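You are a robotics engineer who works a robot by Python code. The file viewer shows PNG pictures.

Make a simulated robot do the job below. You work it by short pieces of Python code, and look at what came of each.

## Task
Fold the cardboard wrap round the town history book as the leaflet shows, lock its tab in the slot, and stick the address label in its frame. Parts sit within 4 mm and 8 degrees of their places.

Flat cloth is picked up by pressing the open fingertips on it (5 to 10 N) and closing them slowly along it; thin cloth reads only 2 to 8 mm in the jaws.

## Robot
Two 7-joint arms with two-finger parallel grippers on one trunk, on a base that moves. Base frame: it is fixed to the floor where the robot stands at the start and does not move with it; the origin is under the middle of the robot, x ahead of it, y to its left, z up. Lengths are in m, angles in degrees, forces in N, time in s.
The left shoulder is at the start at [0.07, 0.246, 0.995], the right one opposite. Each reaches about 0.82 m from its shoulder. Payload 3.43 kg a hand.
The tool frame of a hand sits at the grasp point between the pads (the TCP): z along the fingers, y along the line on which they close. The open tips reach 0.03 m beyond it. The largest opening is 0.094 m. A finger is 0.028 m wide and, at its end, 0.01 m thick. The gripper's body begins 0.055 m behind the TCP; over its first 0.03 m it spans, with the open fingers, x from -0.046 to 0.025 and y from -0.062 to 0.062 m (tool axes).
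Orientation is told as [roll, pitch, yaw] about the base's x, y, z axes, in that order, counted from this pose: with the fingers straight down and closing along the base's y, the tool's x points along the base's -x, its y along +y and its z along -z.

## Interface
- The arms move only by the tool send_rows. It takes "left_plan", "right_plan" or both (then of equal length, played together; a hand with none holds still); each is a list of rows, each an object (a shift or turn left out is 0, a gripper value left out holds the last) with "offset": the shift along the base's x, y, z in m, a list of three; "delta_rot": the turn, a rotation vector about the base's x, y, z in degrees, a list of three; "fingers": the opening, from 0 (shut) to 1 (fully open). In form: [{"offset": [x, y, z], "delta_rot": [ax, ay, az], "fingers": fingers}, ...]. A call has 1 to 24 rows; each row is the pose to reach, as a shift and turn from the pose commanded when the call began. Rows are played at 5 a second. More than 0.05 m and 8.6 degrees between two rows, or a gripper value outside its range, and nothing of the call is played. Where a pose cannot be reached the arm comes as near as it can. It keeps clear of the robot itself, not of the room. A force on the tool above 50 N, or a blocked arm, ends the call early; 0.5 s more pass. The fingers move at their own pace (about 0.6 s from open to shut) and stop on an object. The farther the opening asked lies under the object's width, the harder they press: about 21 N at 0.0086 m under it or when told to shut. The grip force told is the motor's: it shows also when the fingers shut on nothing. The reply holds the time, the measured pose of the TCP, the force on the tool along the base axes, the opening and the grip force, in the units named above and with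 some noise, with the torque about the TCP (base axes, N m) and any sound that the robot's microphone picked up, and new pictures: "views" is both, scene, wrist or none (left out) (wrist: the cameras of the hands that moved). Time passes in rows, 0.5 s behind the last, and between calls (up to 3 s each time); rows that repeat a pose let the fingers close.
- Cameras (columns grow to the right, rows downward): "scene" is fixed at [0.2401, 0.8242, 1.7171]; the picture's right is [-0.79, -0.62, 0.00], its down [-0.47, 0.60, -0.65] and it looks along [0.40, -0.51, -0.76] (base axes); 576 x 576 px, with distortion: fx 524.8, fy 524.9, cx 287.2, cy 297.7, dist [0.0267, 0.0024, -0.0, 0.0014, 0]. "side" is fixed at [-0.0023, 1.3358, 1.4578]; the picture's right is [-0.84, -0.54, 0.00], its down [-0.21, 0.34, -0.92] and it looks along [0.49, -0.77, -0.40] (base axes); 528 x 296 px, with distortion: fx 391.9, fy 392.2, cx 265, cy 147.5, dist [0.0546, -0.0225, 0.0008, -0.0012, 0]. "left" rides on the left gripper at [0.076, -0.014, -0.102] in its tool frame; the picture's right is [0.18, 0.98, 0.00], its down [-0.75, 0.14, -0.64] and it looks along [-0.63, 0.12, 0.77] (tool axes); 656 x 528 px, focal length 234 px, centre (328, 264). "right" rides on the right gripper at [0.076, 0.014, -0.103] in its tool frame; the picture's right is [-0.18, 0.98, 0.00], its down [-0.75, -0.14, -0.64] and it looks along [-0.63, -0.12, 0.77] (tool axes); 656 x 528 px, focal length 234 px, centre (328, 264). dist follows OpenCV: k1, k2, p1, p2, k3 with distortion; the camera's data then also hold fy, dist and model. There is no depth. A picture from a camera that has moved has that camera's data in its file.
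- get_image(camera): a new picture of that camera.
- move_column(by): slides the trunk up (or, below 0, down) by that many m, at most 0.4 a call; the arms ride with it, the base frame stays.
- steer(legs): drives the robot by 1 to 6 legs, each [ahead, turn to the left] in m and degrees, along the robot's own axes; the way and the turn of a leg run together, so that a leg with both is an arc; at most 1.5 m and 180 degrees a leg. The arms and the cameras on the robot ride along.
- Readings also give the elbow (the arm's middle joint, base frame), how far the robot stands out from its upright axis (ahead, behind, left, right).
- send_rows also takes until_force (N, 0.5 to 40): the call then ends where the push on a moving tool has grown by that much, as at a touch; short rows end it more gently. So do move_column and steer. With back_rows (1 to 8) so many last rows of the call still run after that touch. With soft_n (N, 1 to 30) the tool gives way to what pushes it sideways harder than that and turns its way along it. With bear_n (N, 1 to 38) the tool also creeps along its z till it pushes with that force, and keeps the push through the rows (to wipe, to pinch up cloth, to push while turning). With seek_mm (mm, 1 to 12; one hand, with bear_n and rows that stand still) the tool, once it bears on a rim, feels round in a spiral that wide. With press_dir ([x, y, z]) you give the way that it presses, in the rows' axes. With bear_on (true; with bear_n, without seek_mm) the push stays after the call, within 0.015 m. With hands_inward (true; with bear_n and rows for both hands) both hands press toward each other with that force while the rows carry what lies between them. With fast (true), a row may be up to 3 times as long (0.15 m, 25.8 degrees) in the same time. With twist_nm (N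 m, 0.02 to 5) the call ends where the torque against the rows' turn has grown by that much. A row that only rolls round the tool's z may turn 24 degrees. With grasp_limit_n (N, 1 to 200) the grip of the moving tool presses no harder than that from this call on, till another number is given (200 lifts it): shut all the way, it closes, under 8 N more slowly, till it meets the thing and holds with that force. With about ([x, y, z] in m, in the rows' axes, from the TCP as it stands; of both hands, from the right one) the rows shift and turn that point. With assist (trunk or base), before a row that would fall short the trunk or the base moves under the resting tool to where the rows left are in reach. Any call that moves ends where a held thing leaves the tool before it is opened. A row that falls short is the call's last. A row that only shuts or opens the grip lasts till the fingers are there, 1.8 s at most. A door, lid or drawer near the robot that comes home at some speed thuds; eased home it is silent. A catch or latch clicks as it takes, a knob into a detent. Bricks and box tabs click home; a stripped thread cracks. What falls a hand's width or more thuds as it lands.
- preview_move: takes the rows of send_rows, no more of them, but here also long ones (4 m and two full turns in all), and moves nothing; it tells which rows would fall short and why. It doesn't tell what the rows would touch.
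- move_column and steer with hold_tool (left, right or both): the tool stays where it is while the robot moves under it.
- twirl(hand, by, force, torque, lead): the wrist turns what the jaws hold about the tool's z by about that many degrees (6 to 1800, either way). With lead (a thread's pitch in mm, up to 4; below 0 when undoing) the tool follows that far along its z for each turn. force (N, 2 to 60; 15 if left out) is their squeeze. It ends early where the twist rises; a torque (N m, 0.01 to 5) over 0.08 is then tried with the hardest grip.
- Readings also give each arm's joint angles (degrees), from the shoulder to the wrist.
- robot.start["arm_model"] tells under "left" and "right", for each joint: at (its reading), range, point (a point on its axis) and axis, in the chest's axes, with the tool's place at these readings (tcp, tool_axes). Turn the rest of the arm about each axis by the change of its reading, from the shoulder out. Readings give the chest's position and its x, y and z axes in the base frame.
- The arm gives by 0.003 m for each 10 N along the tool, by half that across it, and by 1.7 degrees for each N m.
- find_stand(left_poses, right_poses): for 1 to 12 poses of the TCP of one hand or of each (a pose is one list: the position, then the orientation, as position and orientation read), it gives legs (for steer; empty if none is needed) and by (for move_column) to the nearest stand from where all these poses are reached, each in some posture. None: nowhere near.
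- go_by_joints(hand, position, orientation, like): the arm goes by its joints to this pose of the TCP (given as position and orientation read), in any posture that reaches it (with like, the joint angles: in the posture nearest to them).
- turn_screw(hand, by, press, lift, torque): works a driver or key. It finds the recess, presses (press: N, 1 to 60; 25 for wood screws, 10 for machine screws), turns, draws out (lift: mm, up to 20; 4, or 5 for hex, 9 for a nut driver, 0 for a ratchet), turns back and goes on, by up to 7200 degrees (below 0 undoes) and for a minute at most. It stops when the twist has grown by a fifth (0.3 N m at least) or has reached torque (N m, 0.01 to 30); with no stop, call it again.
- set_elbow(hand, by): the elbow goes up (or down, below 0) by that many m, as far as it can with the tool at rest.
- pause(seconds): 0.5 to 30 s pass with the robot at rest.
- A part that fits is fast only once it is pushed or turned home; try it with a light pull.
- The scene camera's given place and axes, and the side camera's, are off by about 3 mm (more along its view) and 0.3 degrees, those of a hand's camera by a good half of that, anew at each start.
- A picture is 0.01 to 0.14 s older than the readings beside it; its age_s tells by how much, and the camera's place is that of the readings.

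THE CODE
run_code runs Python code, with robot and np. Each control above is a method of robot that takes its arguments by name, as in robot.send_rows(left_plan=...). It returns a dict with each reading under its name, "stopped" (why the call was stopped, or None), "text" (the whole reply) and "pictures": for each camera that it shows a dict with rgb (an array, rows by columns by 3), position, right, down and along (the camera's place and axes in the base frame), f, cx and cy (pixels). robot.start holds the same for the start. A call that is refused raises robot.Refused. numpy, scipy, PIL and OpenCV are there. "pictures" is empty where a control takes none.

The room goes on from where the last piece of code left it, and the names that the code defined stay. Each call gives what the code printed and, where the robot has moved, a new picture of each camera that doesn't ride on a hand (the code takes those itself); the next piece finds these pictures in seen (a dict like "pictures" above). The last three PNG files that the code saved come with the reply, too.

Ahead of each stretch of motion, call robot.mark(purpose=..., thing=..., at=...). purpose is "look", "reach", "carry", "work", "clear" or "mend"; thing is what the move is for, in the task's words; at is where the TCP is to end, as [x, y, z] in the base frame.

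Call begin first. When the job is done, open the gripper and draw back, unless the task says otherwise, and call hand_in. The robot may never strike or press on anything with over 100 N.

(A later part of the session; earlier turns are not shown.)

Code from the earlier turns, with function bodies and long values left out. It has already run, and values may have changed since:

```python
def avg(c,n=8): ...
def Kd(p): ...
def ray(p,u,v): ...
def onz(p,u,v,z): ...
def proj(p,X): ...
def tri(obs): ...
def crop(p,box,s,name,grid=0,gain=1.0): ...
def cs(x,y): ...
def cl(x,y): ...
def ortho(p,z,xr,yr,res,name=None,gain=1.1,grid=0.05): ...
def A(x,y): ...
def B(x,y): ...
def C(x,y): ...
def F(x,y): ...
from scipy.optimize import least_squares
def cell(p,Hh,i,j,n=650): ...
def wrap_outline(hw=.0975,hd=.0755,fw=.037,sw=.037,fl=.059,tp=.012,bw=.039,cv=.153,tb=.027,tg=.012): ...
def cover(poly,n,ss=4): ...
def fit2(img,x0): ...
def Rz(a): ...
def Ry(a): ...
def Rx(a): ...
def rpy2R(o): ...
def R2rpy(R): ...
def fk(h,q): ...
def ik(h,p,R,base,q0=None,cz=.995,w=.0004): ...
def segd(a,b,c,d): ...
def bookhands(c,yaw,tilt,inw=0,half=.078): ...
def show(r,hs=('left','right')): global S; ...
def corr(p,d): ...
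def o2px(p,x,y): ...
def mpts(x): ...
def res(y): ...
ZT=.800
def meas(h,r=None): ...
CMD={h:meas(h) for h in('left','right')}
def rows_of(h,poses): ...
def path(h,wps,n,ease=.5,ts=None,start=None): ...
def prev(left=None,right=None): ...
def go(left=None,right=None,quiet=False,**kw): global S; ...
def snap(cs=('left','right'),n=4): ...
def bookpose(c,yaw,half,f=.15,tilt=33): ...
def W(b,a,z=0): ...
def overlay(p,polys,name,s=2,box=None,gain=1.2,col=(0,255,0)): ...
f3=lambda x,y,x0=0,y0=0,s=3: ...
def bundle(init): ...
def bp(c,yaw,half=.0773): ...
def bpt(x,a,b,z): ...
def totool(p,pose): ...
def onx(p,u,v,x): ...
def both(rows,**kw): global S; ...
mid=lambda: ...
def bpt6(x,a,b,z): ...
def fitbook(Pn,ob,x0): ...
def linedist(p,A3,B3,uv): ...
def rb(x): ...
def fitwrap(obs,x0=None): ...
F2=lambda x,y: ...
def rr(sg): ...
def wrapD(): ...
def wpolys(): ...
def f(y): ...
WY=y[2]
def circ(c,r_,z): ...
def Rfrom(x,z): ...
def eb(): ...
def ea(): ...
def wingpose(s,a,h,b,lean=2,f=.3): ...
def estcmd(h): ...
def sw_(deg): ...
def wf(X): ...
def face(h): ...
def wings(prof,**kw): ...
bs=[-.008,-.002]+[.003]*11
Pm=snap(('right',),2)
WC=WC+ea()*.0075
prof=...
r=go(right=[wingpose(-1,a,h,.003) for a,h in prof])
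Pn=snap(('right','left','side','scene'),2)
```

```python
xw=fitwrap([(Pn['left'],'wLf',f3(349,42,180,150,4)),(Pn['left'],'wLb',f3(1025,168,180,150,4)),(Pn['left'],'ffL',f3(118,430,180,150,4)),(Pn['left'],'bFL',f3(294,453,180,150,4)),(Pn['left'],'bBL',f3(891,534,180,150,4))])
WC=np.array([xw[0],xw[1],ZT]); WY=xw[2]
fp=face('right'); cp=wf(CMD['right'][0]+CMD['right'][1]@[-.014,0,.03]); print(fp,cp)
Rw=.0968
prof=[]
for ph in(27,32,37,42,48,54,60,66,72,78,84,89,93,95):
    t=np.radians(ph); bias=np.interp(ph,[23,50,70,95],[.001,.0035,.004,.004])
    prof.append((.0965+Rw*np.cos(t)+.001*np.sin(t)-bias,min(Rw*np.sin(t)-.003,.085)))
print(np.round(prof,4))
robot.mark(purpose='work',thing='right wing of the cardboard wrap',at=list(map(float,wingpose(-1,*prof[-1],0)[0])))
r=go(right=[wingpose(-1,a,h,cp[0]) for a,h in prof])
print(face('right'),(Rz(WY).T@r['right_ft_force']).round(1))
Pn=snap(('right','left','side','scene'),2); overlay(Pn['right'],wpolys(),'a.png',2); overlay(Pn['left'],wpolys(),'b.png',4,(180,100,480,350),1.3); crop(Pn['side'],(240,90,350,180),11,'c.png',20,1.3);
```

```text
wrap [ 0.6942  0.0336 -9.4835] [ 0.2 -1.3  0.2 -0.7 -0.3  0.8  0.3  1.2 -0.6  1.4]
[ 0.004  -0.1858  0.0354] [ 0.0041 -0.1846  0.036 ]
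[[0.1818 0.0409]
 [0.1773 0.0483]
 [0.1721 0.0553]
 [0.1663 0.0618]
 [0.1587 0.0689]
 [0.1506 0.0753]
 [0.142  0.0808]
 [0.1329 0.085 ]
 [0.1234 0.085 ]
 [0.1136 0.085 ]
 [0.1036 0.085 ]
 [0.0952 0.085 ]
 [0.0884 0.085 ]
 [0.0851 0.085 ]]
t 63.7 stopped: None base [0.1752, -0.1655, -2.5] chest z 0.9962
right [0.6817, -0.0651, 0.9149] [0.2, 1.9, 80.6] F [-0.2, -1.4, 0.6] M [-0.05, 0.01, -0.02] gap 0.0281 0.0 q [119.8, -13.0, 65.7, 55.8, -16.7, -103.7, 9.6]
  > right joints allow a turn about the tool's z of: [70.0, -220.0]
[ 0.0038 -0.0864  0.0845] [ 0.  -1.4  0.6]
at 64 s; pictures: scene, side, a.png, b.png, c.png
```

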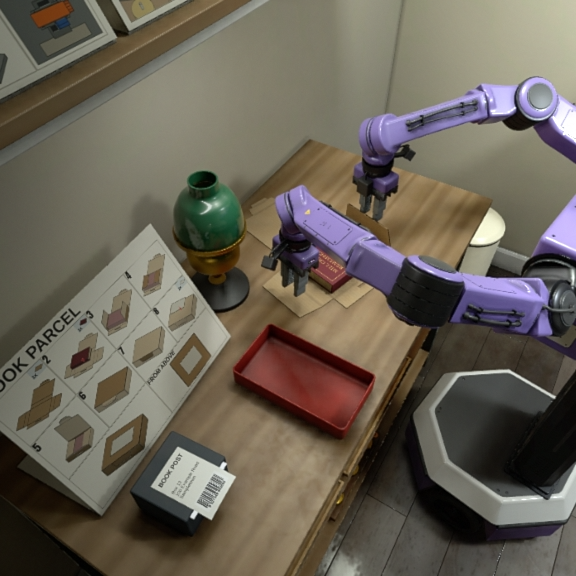

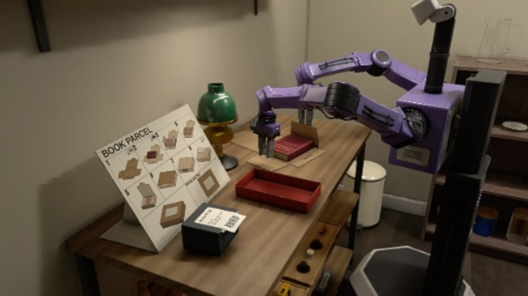

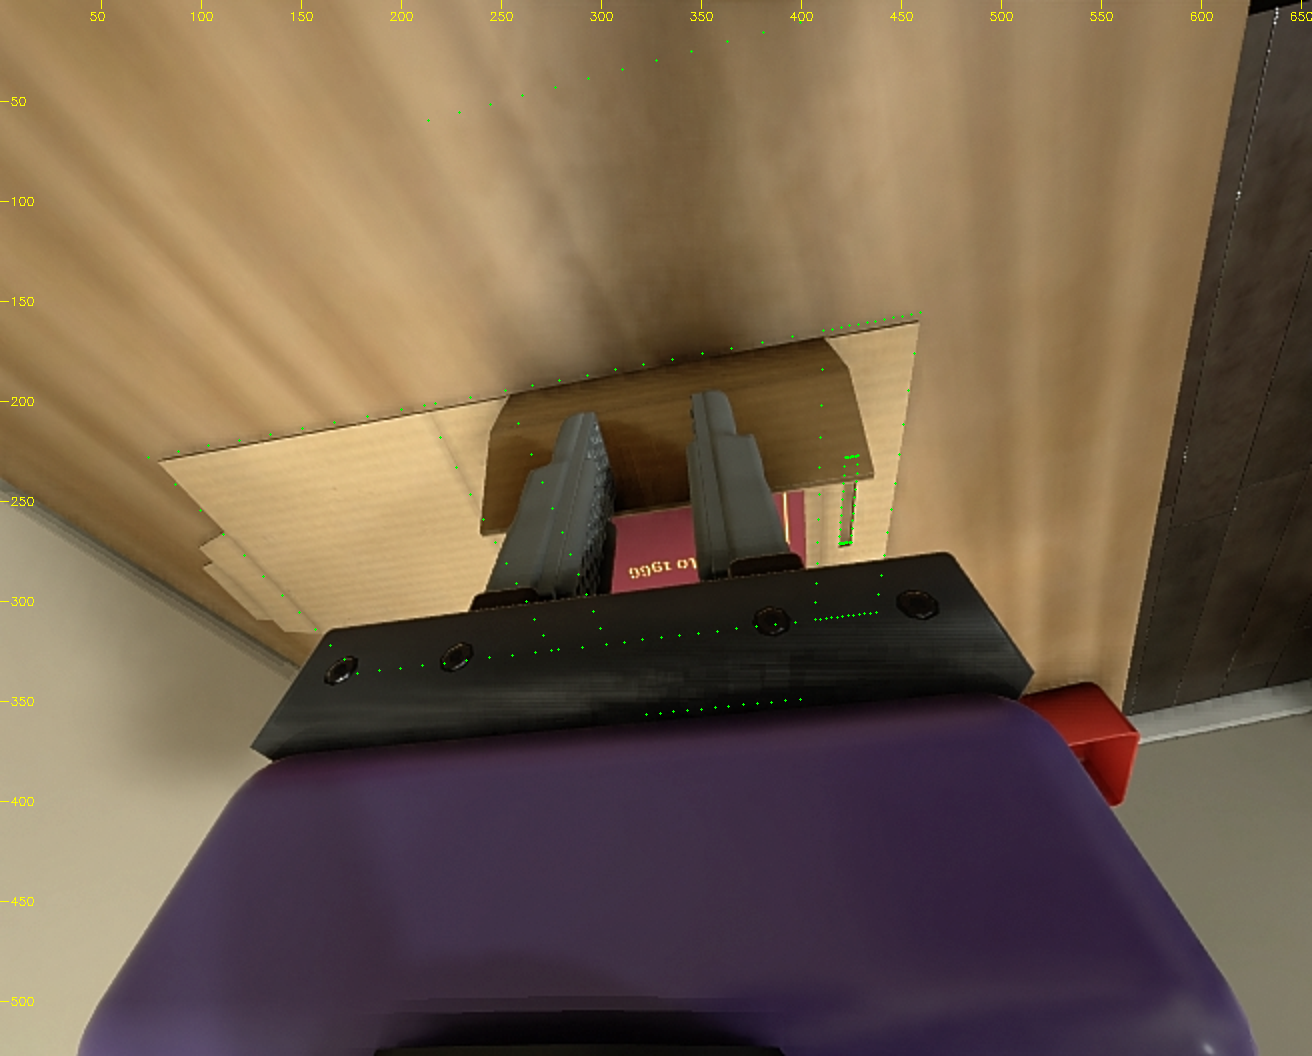

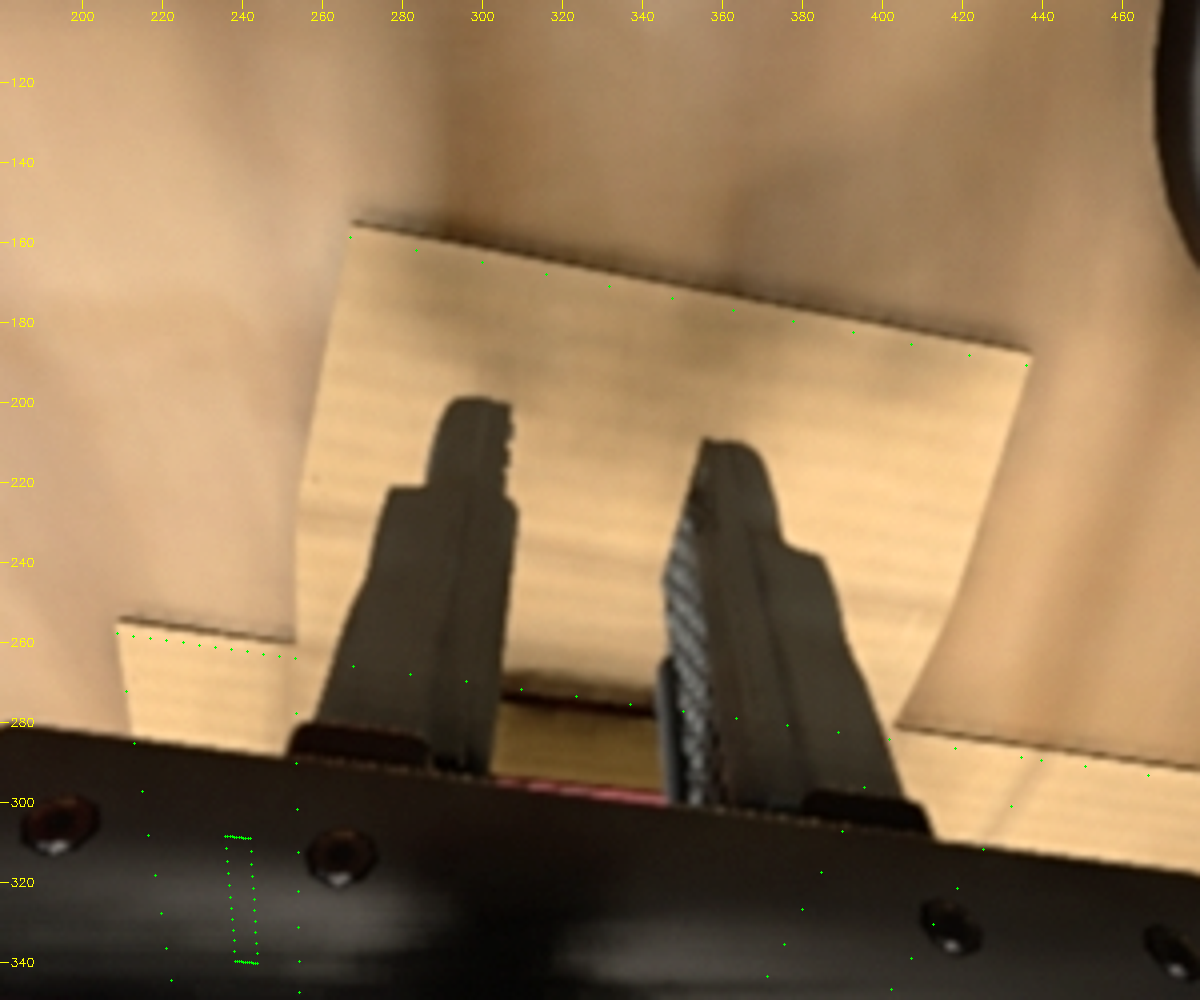

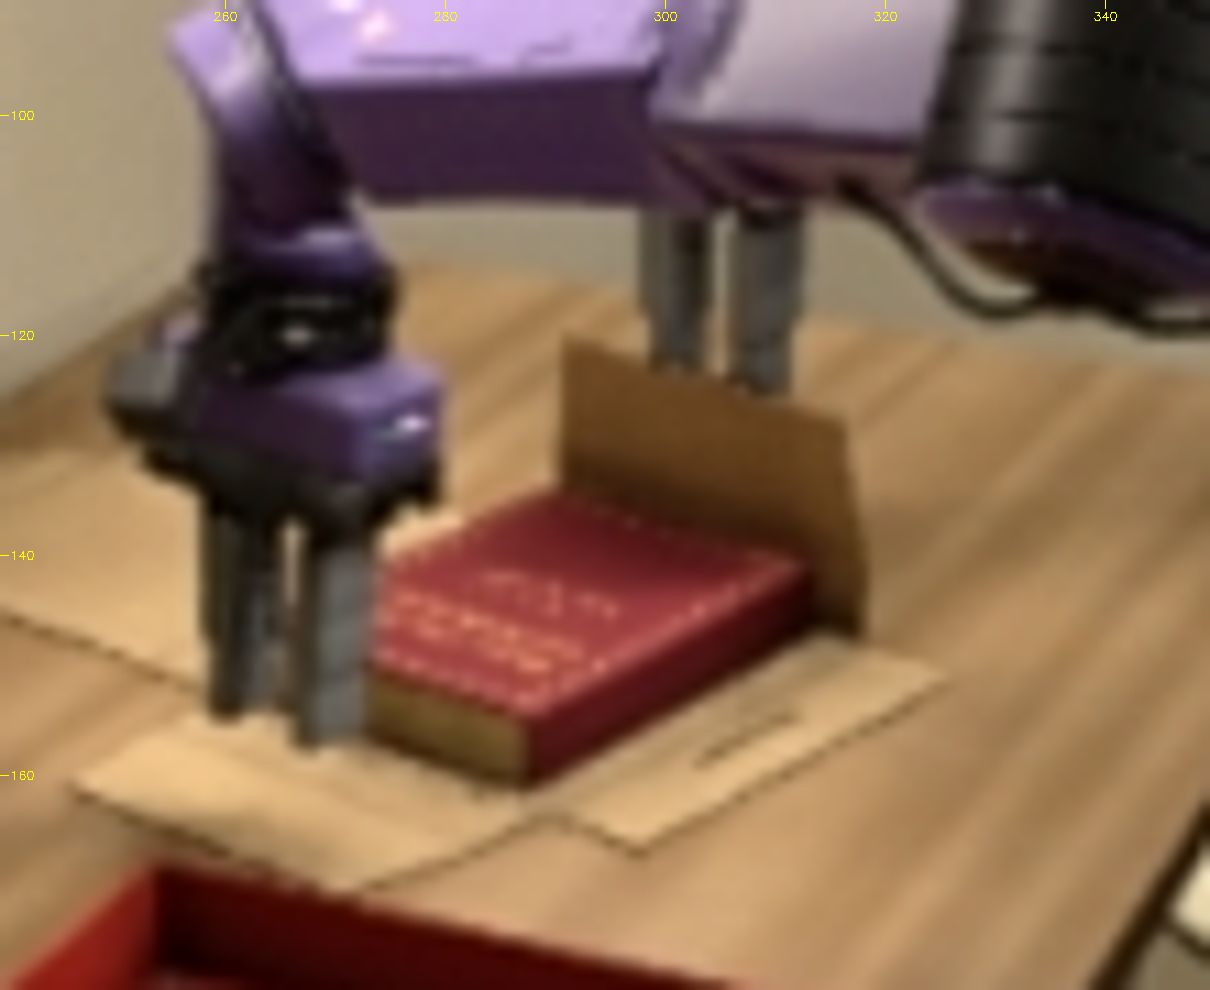

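```python
xw=fitwrap([(Pn['left'],'wLf',f3(350,224,180,100,4)),(Pn['left'],'wLb',f3(1032,356,180,100,4)),(Pn['left'],'ffL',f3(117,621,180,100,4)),(Pn['left'],'bFL',f3(294,643,180,100,4)),(Pn['left'],'bBL',f3(895,725,180,100,4))])
WC=np.array([xw[0],xw[1],ZT]); WY=xw[2]; print(face('left'),face('right'))
BL=-.03
robot.mark(purpose='work',thing='left wing of the cardboard wrap',at=list(map(float,wingpose(1,.174,.036,BL)[0])))
prof=[(.165,.038),(.183,.030),(.195,.020),(.199,.010),(.1995,.003),(.199,-.001),(.1975,-.003),(.195,-.003),(.193,-.003),(.191,-.003),(.1895,-.001),(.188,.003),(.186,.008),(.1835,.015),(.1805,.022),(.177,.029),(.173,.036)]
bs=[-.02,-.026]+[BL]*15
Lr=[wingpose(1,a,h,b,f=.42) for (a,h),b in zip(prof,bs)]
Rr=[wingpose(-1,a,.085,.003) for a in(.095,.106,.119,.130,.137,.14)]; Rr+=[Rr[-1]]*(len(Lr)-6)
r=go(Lr,Rr); print(face('left'),(Rz(WY).T@r['left_ft_force']).round(1))
Pn=snap(('right','left','side','scene'),2); overlay(Pn['right'],wpolys(),'a.png',2); overlay(Pn['left'],wpolys(),'b.png',4,(180,150,480,350),1.3); crop(Pn['side'],(240,90,350,180),11,'c.png',20,1.3);
```

```text
wrap [ 0.6945  0.0363 -9.5717] [ 0.3 -1.   0.3 -1.  -0.4  0.6  0.3  1.3 -0.6  1.7]
[-0.0148  0.1558  0.0409] [ 0.0041 -0.0892  0.0845]
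t 67.6 stopped: None base [0.1752, -0.1655, -2.5] chest z 0.995
left [0.693, 0.223, 0.8667] [-0.1, 2.2, -99.8] F [-0.3, -0.8, -0.1] M [-0.01, 0.02, -0.01] gap 0.0398 0.0 q [148.6, 56.6, 23.6, 96.7, -37.9, -91.1, -50.7]
right [0.6716, -0.1153, 0.9155] [0.2, 2.0, 80.7] F [0.1, -1.7, 0.8] M [-0.03, -0.02, -0.04] gap 0.0281 0.0 q [123.2, -1.4, 65.7, 71.8, -20.4, -98.9, 9.8]
  > left joints allow a turn about the tool's z of: [130.0, -290.0]
  > right joints allow a turn about the tool's z of: [120.0, -230.0]
[-0.0326  0.171   0.0362] [-0.2 -0.8 -0.1]
at 68 s; pictures: scene, side, a.png, b.png, c.png
```

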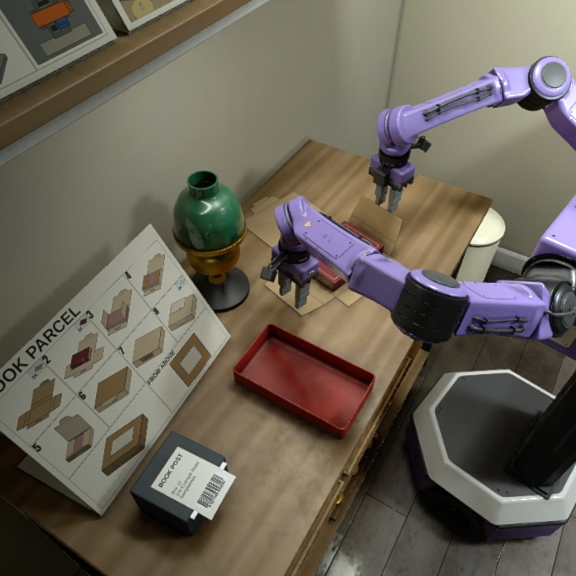

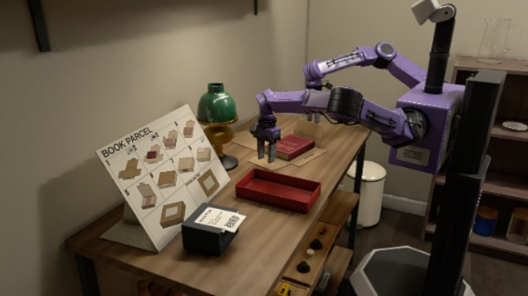

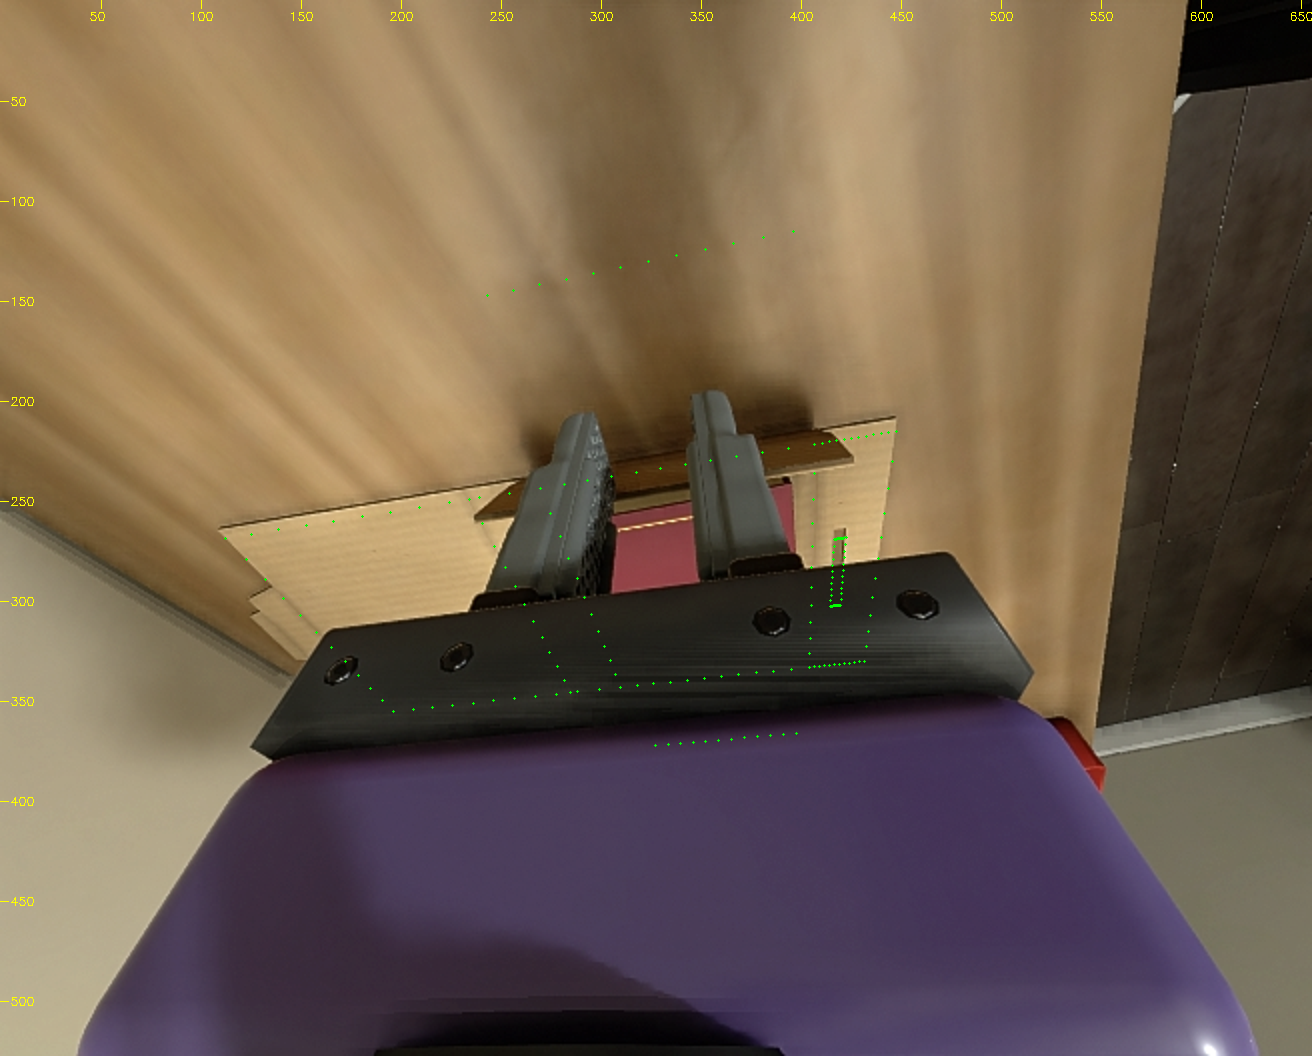

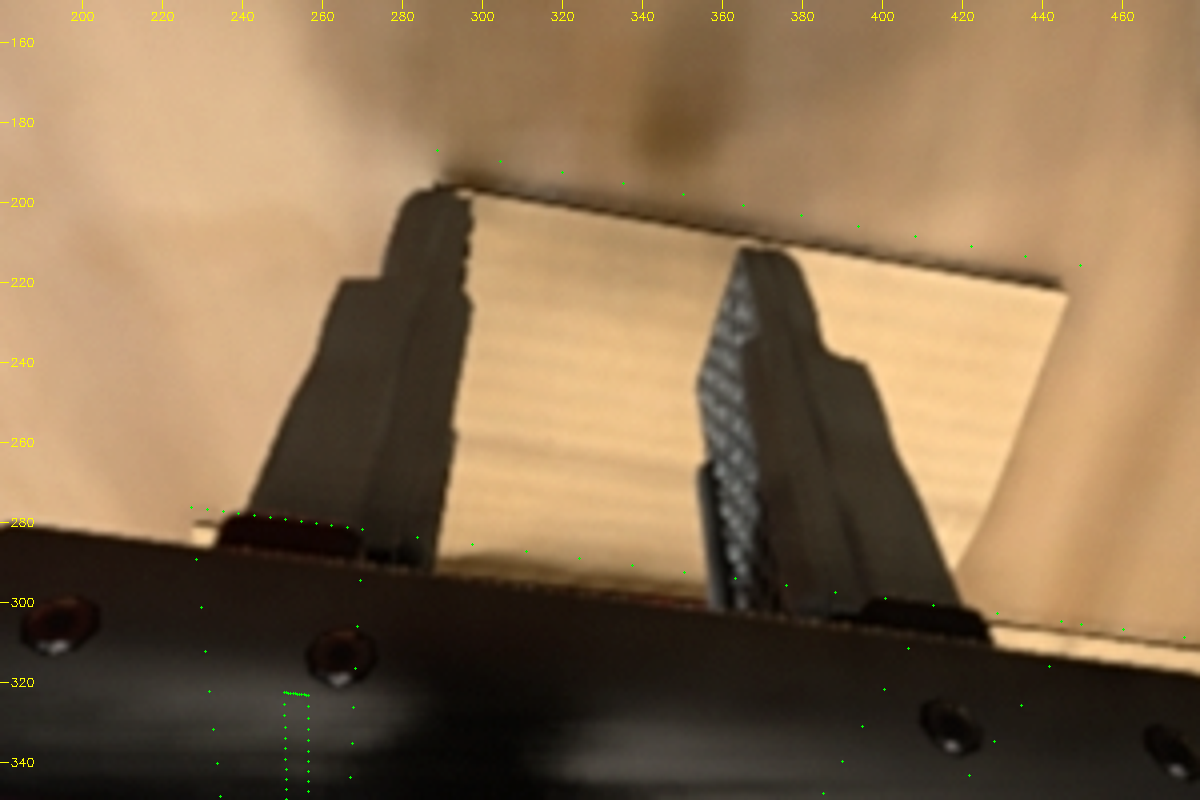

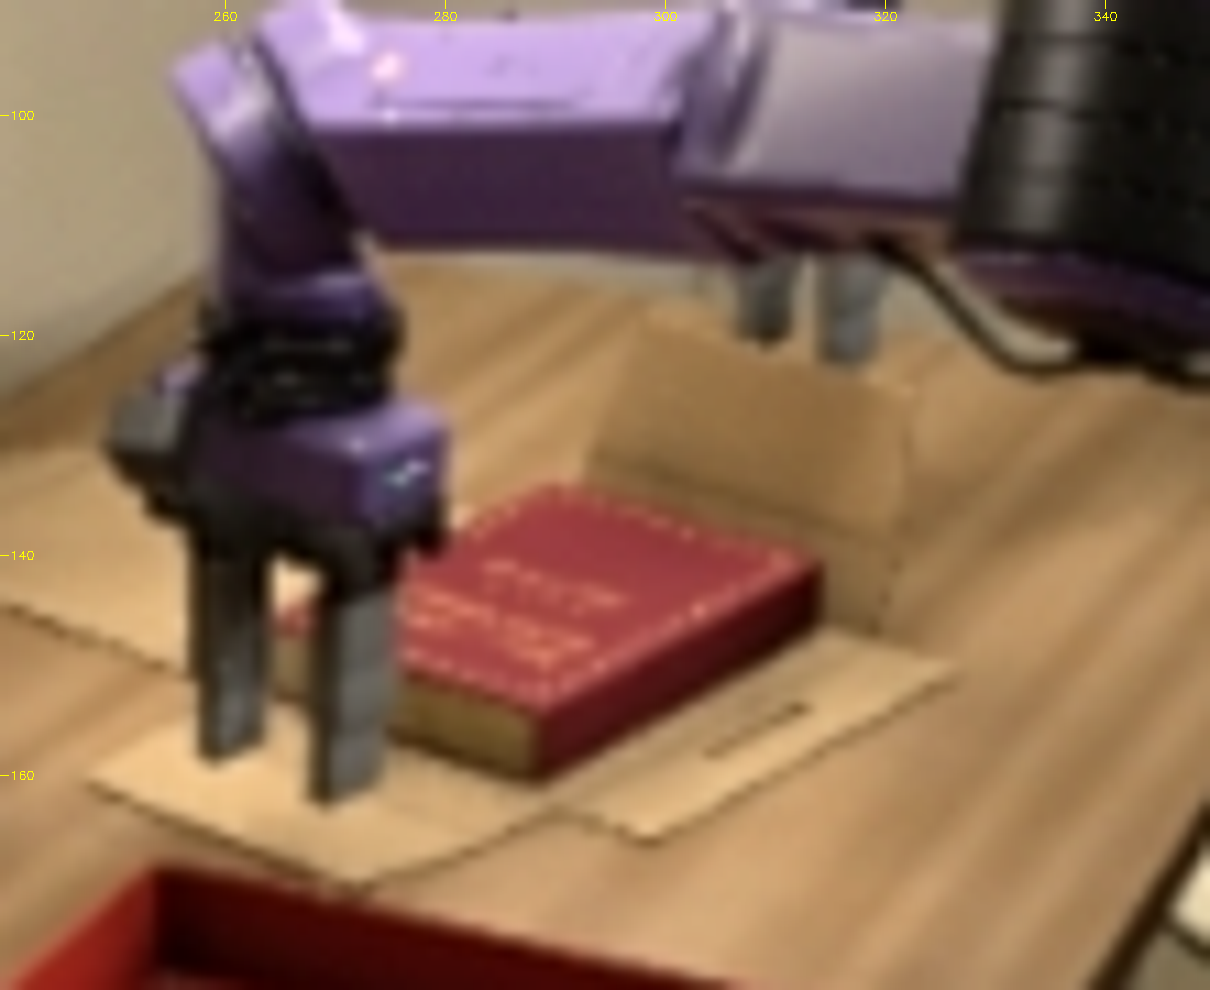

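```python
PB=Pn
xw=fitwrap([(PB['right'],'cR',F2(220,528)),(PB['right'],'ffR',F2(896,419)),(PB['right'],'sRf',F2(847,528)),(PB['left'],'ffL',f3(193,524,180,150,4))])
WC=np.array([xw[0],xw[1],ZT]); WY=xw[2]
def wingpts(s,p1,p2):
    p1,p2=np.radians([p1,p1+p2]); k=np.array([.0965+.037*np.cos(p1),.001+.037*np.sin(p1)]); t=k+.0598*np.array([np.cos(p2),np.sin(p2)])
    return dict(kf=W(-.0741,s*k[0],k[1]),kb=W(.0741,s*k[0],k[1]),tf=W(-.0638,s*t[0],t[1]),tb=W(.0638,s*t[0],t[1]),hf=W(-.0741,s*.0965,.001),hb=W(.0741,s*.0965,.001))
def fitwing(s,obs,x0=(60,5)):
    r=least_squares(lambda x:np.concatenate([proj(p,wingpts(s,*x)[n])[0]-uv for p,n,uv in obs]),x0); print('wing',s,r.x.round(1),r.fun.round(1)); return r.x
fitwing(-1,[(PB['right'],'tb',F2(475,518)),(PB['right'],'tf',F2(854,458)),(PB['right'],'kf',F2(831,431)),(PB['side'],'tf',f3(916,385,240,90,11)),(PB['side'],'kf',f3(897,548,240,90,11))])
print(wf(onz(PB['left'],*f3(1069,296,180,150,4),.8018)))
print(face('right'))
r=robot.pause(seconds=0.5); show(r)
```

```text
wrap [ 0.6932  0.0303 -9.5544] [-1.3  1.   0.9  0.2 -0.2  0.6 -0.4  0.4]
wing -1 [62.6  7.3] [ 0.5 -0.2  2.   0.2  2.2  0.1  2.3  2.   2.5  1.7]
[0.0654 0.1927 0.0018]
[ 0.0027 -0.1342  0.085 ]
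t 68.1 stopped: None base [0.1752, -0.1655, -2.5] chest z 0.995
left [0.6929, 0.223, 0.8669] [-0.2, 2.2, -99.8] F [1.0, -0.5, 0.1] M [-0.03, 0.0, 0.01] gap 0.0398 0.0 q [148.6, 56.6, 23.7, 96.7, -37.8, -91.2, -50.7]
right [0.6716, -0.1152, 0.9155] [0.2, 2.0, 80.7] F [1.0, -0.9, 0.3] M [-0.02, -0.02, -0.02] gap 0.0281 0.2 q [123.2, -1.4, 65.7, 71.8, -20.4, -98.9, 9.8]
at 68 s; pictures: scene, side
```

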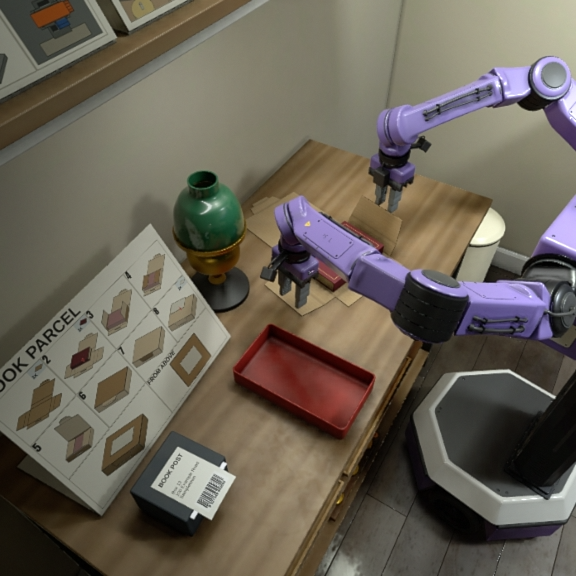

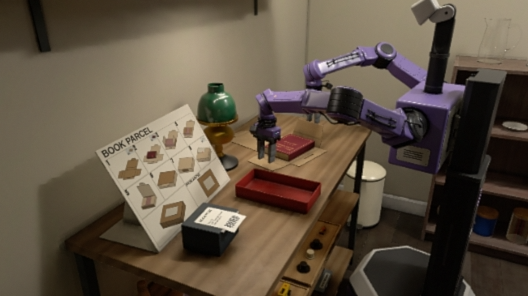

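```python
CRt=totool(PB['right'],meas('right')); CLt=totool(PB['left'],meas('left'))
def camat(Ct,pos,ori):
    q=dict(Ct); R=rpy2R(ori); q['position']=np.array(pos)+R@Ct['position']
    for k in('right','down','along'): q[k]=R@Ct[k]
    return q
keep=WC.copy(),WY
c=camat(CRt,[0.6817,-0.0651,0.9149],[.2,1.9,80.6])
xw=fitwrap([(c,'cR',F2(159,463)),(c,'ffR',F2(918,323)),(c,'bFR',F2(825,340)),(c,'bBR',F2(510,396))]); WC=np.array([xw[0],xw[1],ZT]); WY=xw[2]
fitwing(-1,[(c,'kf',F2(848,368)),(c,'tf',F2(873,475)),(c,'tb',F2(481,533)),(c,'kb',F2(491,433))])
c=camat(CRt,[0.6655,-0.1631,0.8659],[.2,2.1,80.7]); WC=np.array([.6935,.0336,ZT])
fitwing(-1,[(c,'tf',f3(1009,313,180,150,4)),(c,'tb',f3(245,431,180,150,4))],(20,3))
WC,WY=keep
crop(PB['scene'],(330,180,420,270),12,'a.png',10,1.3); crop(PB['right'],(220,190,450,290),6,'b.png',10,1.3);
```

```text
wrap [ 0.6927  0.0358 -9.6095] [-0.9  0.2  0.7 -0.3 -0.2 -0.1  0.3  1. ]
wing -1 [90.4  9.1] [ 1.4  0.3  1.7 -0.1 -0.3  0.8 -0.7 -0.2]
wing -1 [23.3  0. ] [-0.1  0.1  0.6 -0. ]
at 68 s; pictures: a.png, b.png
```

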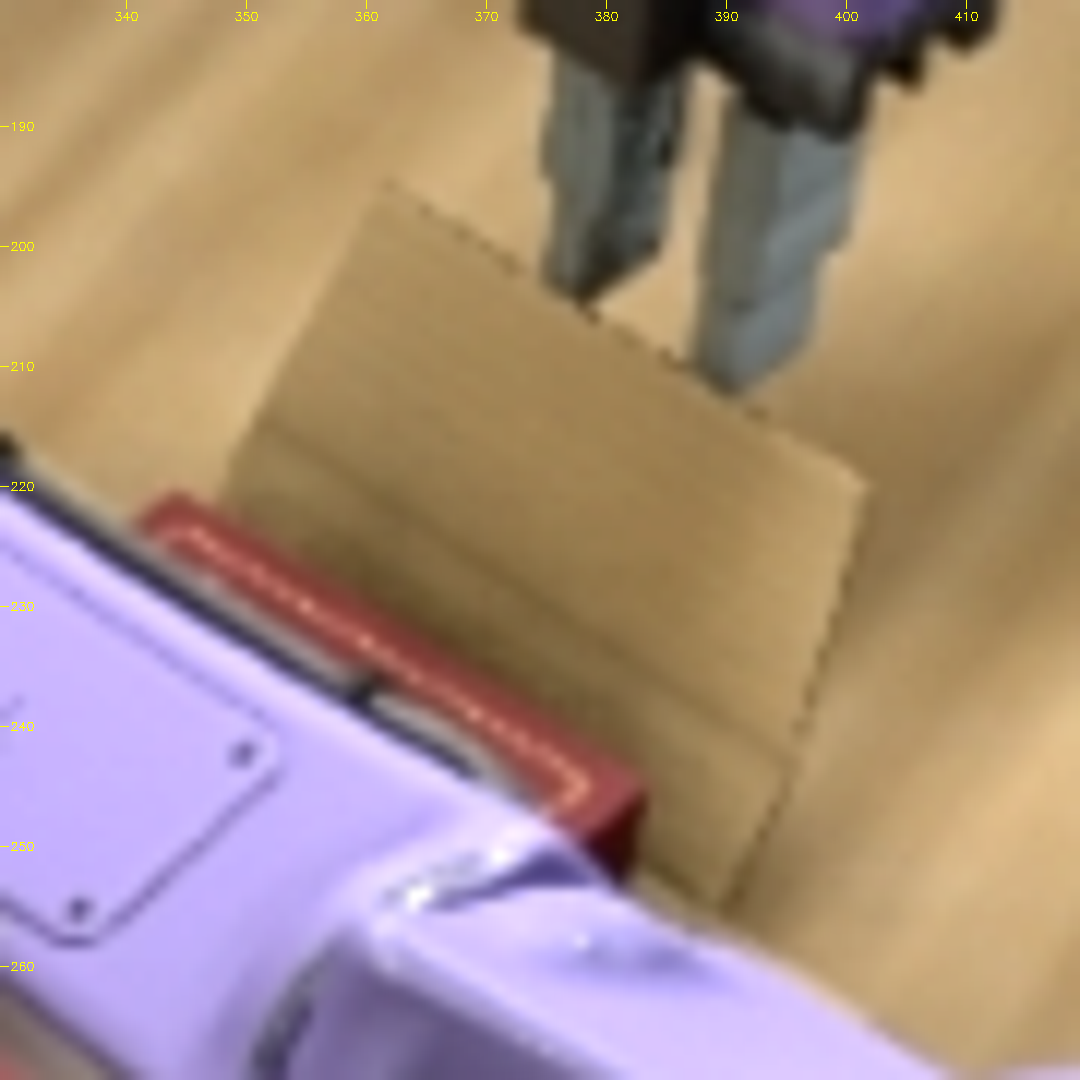

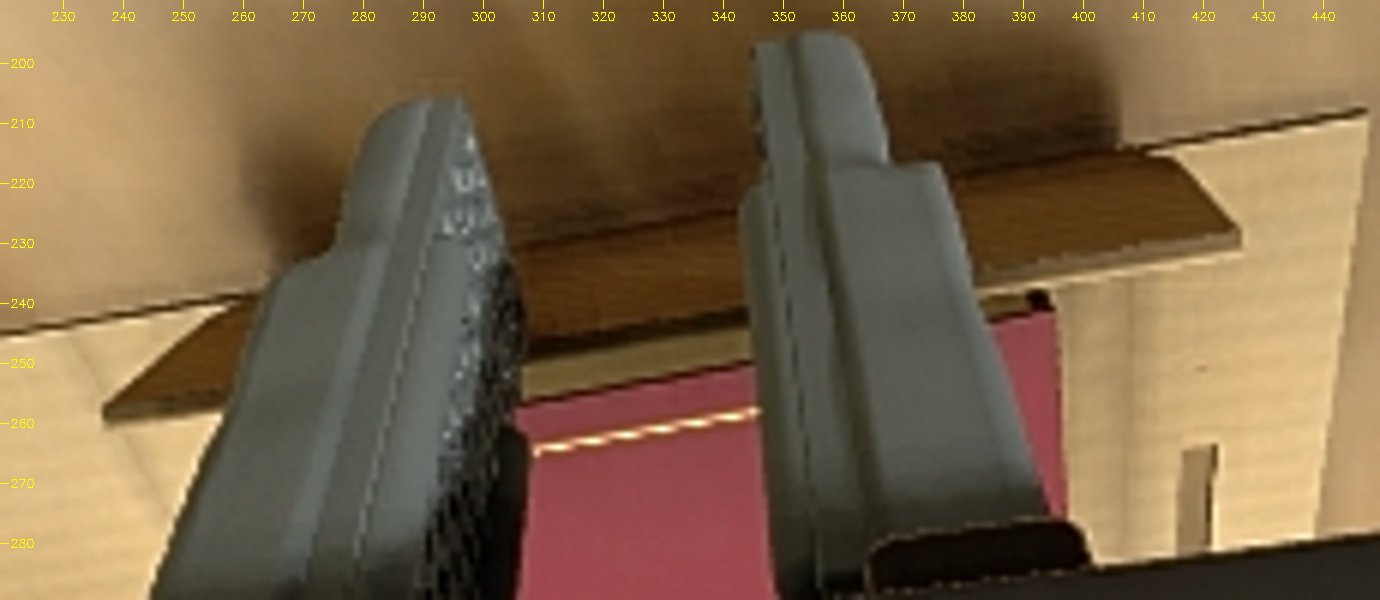

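```python
robot.mark(purpose='mend',thing='left wing of the cardboard wrap',at=list(map(float,wingpose(1,.186,.012,BL)[0])))
prof=[(.188,.030),(.197,.019),(.1995,.009),(.1995,.002),(.1985,-.002),(.196,-.003),(.1935,-.003),(.1915,-.003),(.190,-.001),(.1885,.003),(.1868,.007),(.185,.012)]
r=go([wingpose(1,a,h,BL,f=.42) for a,h in prof]); print(face('left'),(Rz(WY).T@r['left_ft_force']).round(1))
Pn=snap(('right','left','side','scene'),3); overlay(Pn['right'],wpolys(),'a.png',2); overlay(Pn['left'],wpolys(),'b.png',5,(230,160,480,320),1.3); crop(Pn['side'],(240,90,350,180),11,'c.png',20,1.3);
```

```text
t 70.9 stopped: None base [0.1752, -0.1655, -2.5] chest z 0.9934
left [0.6953, 0.2311, 0.8433] [-0.2, 2.4, -99.6] F [-0.2, 3.9, -0.5] M [0.1, 0.0, 0.06] gap 0.0398 0.1 q [145.9, 57.5, 23.5, 96.6, -40.9, -88.3, -51.8]
  > left joints allow a turn about the tool's z of: [130.0, -290.0]
[-0.0313  0.1857  0.0127] [-0.8  3.8 -0.5]
at 71 s; pictures: scene, side, a.png, b.png, c.png
```

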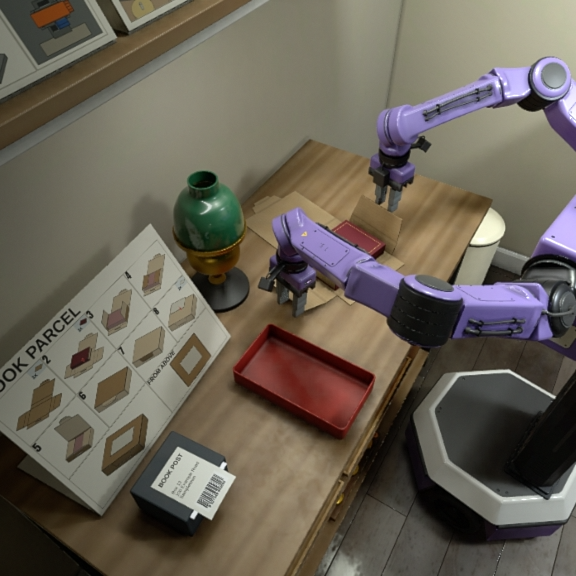

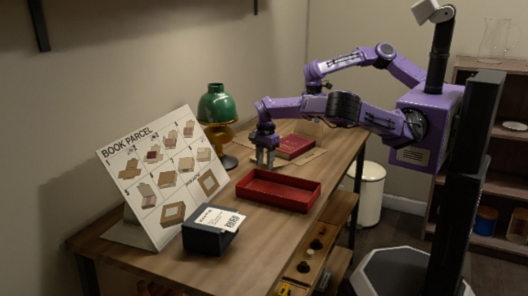

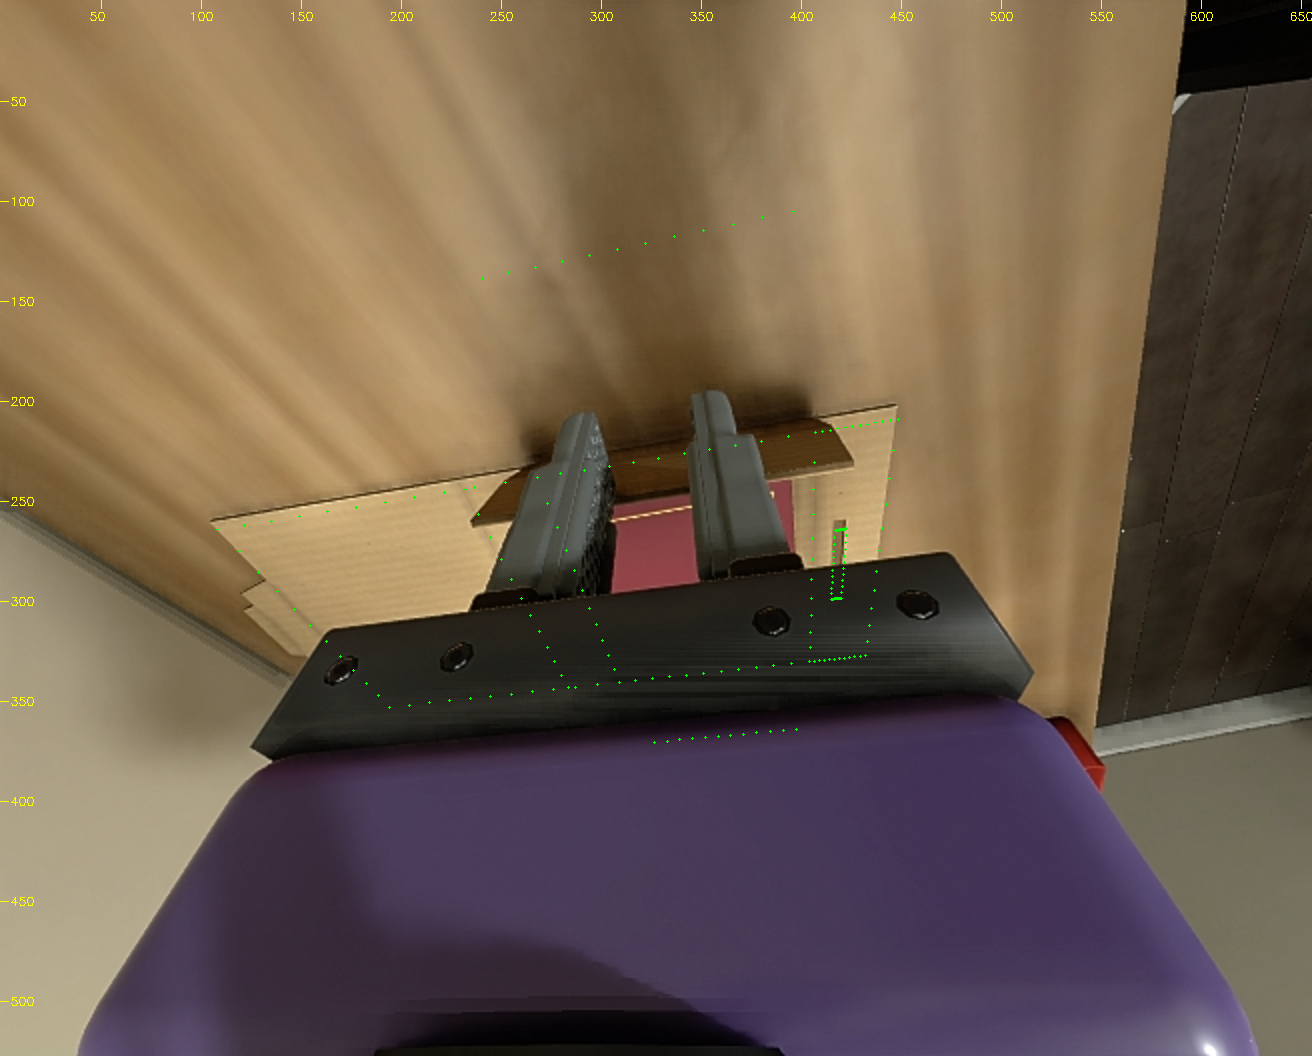

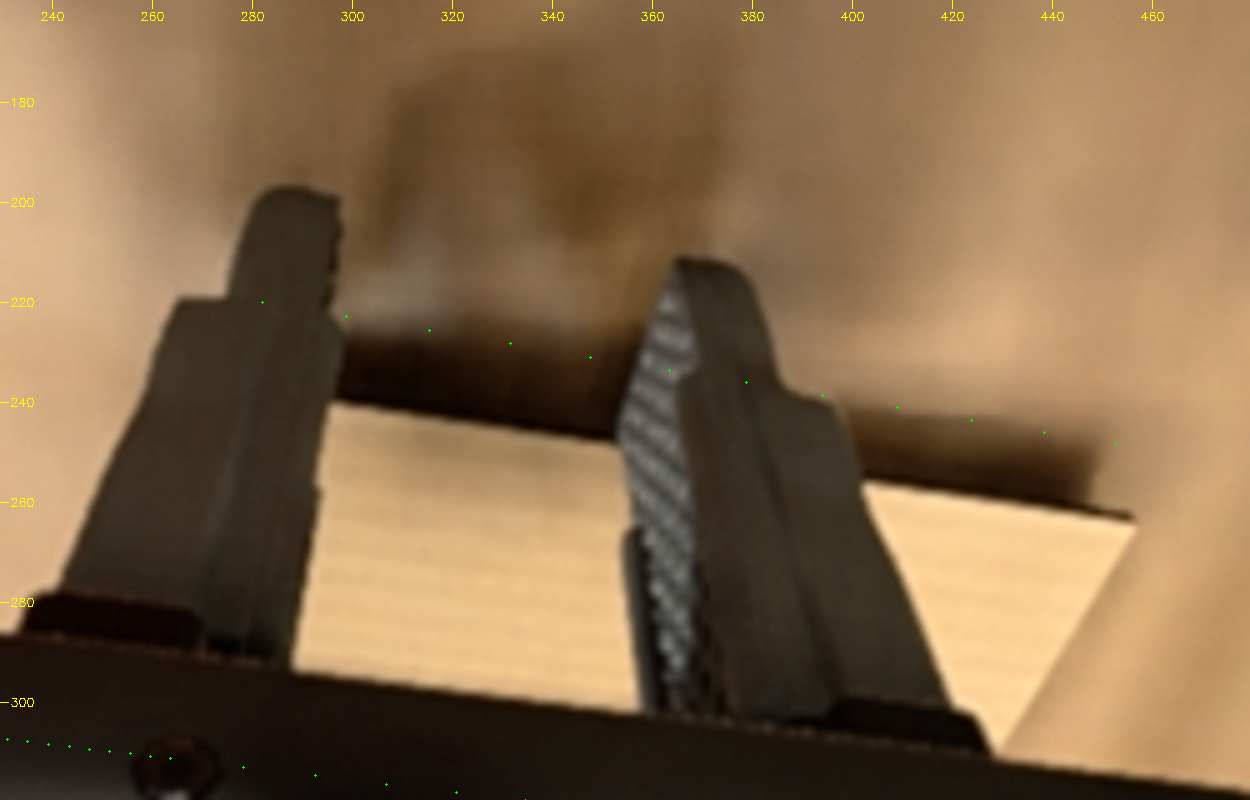

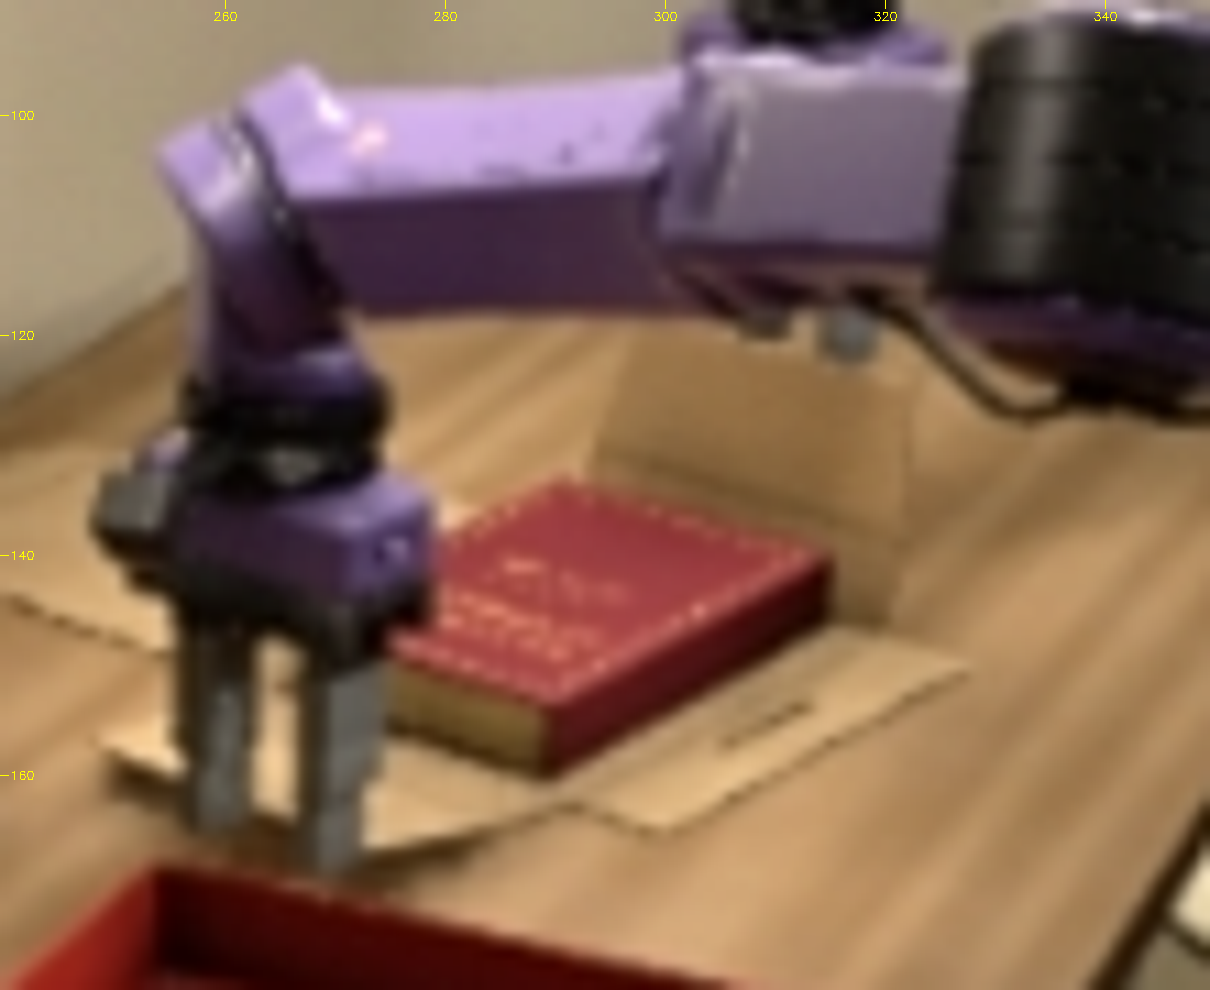

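```python
xw=fitwrap([(Pn['right'],'cR',F2(211,521)),(Pn['right'],'ffR',F2(897,407)),(Pn['right'],'sRf',F2(847,519))]); 
WC=WC-ea()*.0066; print(WC,xw,face('left'))
cp=wf(CMD['left'][0]+CMD['left'][1]@[-.014,0,.03]); print(cp)
prof=[]
for ph in(12,16,21,26,31,37,43,49,55,61,67,73,79,85,90,94,96):
    t=np.radians(ph); bias=np.interp(ph,[9,23,50,70,95],[.0008,.004,.006,.0065,.0065])
    prof.append((.0965+Rw*np.cos(t)+.001*np.sin(t)-bias,min(Rw*np.sin(t)-.002,.082)))
print(np.round(prof,4))
robot.mark(purpose='work',thing='left wing of the cardboard wrap',at=list(map(float,wingpose(1,*prof[-1],0)[0])))
bs=np.interp(range(17),[0,8,16],[cp[0],cp[0],cp[0]])
ar=np.interp(range(17),[0,8,16],[-face('right')[1],-face('right')[1],.0965]); hr=np.interp(range(17),[0,8,16],[.085,.085,.082])
r=go([wingpose(1,a,h,b,f=.42) for (a,h),b in zip(prof,bs)],[wingpose(-1,a,h,.003) for a,h in zip(ar,hr)])
print(face('left'),face('right'),(Rz(WY).T@r['left_ft_force']).round(1),(Rz(WY).T@r['right_ft_force']).round(1))
Pn=snap(('right','left','side','scene'),3); overlay(Pn['right'],wpolys(),'a.png',2); overlay(Pn['left'],wpolys(),'b.png',2); crop(Pn['side'],(240,90,350,180),11,'c.png',20,1.3);
```

```text
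wrap [ 0.6923  0.0241 -9.3725] [-0.7  0.7  0.7 -0.2 -0.1  0.4]
[0.6920596  0.02376787 0.8       ] [ 0.69227223  0.02414378 -9.37250354] [-0.0313  0.1923  0.0127]
[-0.03    0.1916  0.012 ]
[[0.1899 0.0181]
 [0.1874 0.0247]
 [0.1837 0.0327]
 [0.1797 0.0404]
 [0.1754 0.0479]
 [0.1694 0.0563]
 [0.1625 0.064 ]
 [0.1548 0.0711]
 [0.1467 0.0773]
 [0.138  0.082 ]
 [0.1288 0.082 ]
 [0.1193 0.082 ]
 [0.1095 0.082 ]
 [0.0994 0.082 ]
 [0.091  0.082 ]
 [0.0842 0.082 ]
 [0.0809 0.082 ]]
t 74.7 stopped: None base [0.1752, -0.1655, -2.5] chest z 0.9952
left [0.6762, 0.1229, 0.9128] [-0.3, 2.2, -99.7] F [-0.1, 0.7, 0.2] M [0.03, 0.04, -0.02] gap 0.0398 0.1 q [151.5, 46.2, 29.5, 103.7, -29.0, -91.8, -38.4]
right [0.6775, -0.0851, 0.9124] [0.3, 2.1, 80.7] F [-0.2, -0.6, -0.3] M [-0.04, 0.0, 0.05] gap 0.0281 0.1 q [121.5, -8.0, 65.6, 63.6, -18.4, -100.8, 9.6]
  > left joints allow a turn about the tool's z of: [150.0, -270.0]
  > right joints allow a turn about the tool's z of: [90.0, -230.0]
[-0.0323  0.0823  0.0823] [ 0.0035 -0.0969  0.0819] [-0.2  0.7  0.2] [-0.1 -0.6 -0.3]
at 75 s; pictures: scene, side, a.png, b.png, c.png
```

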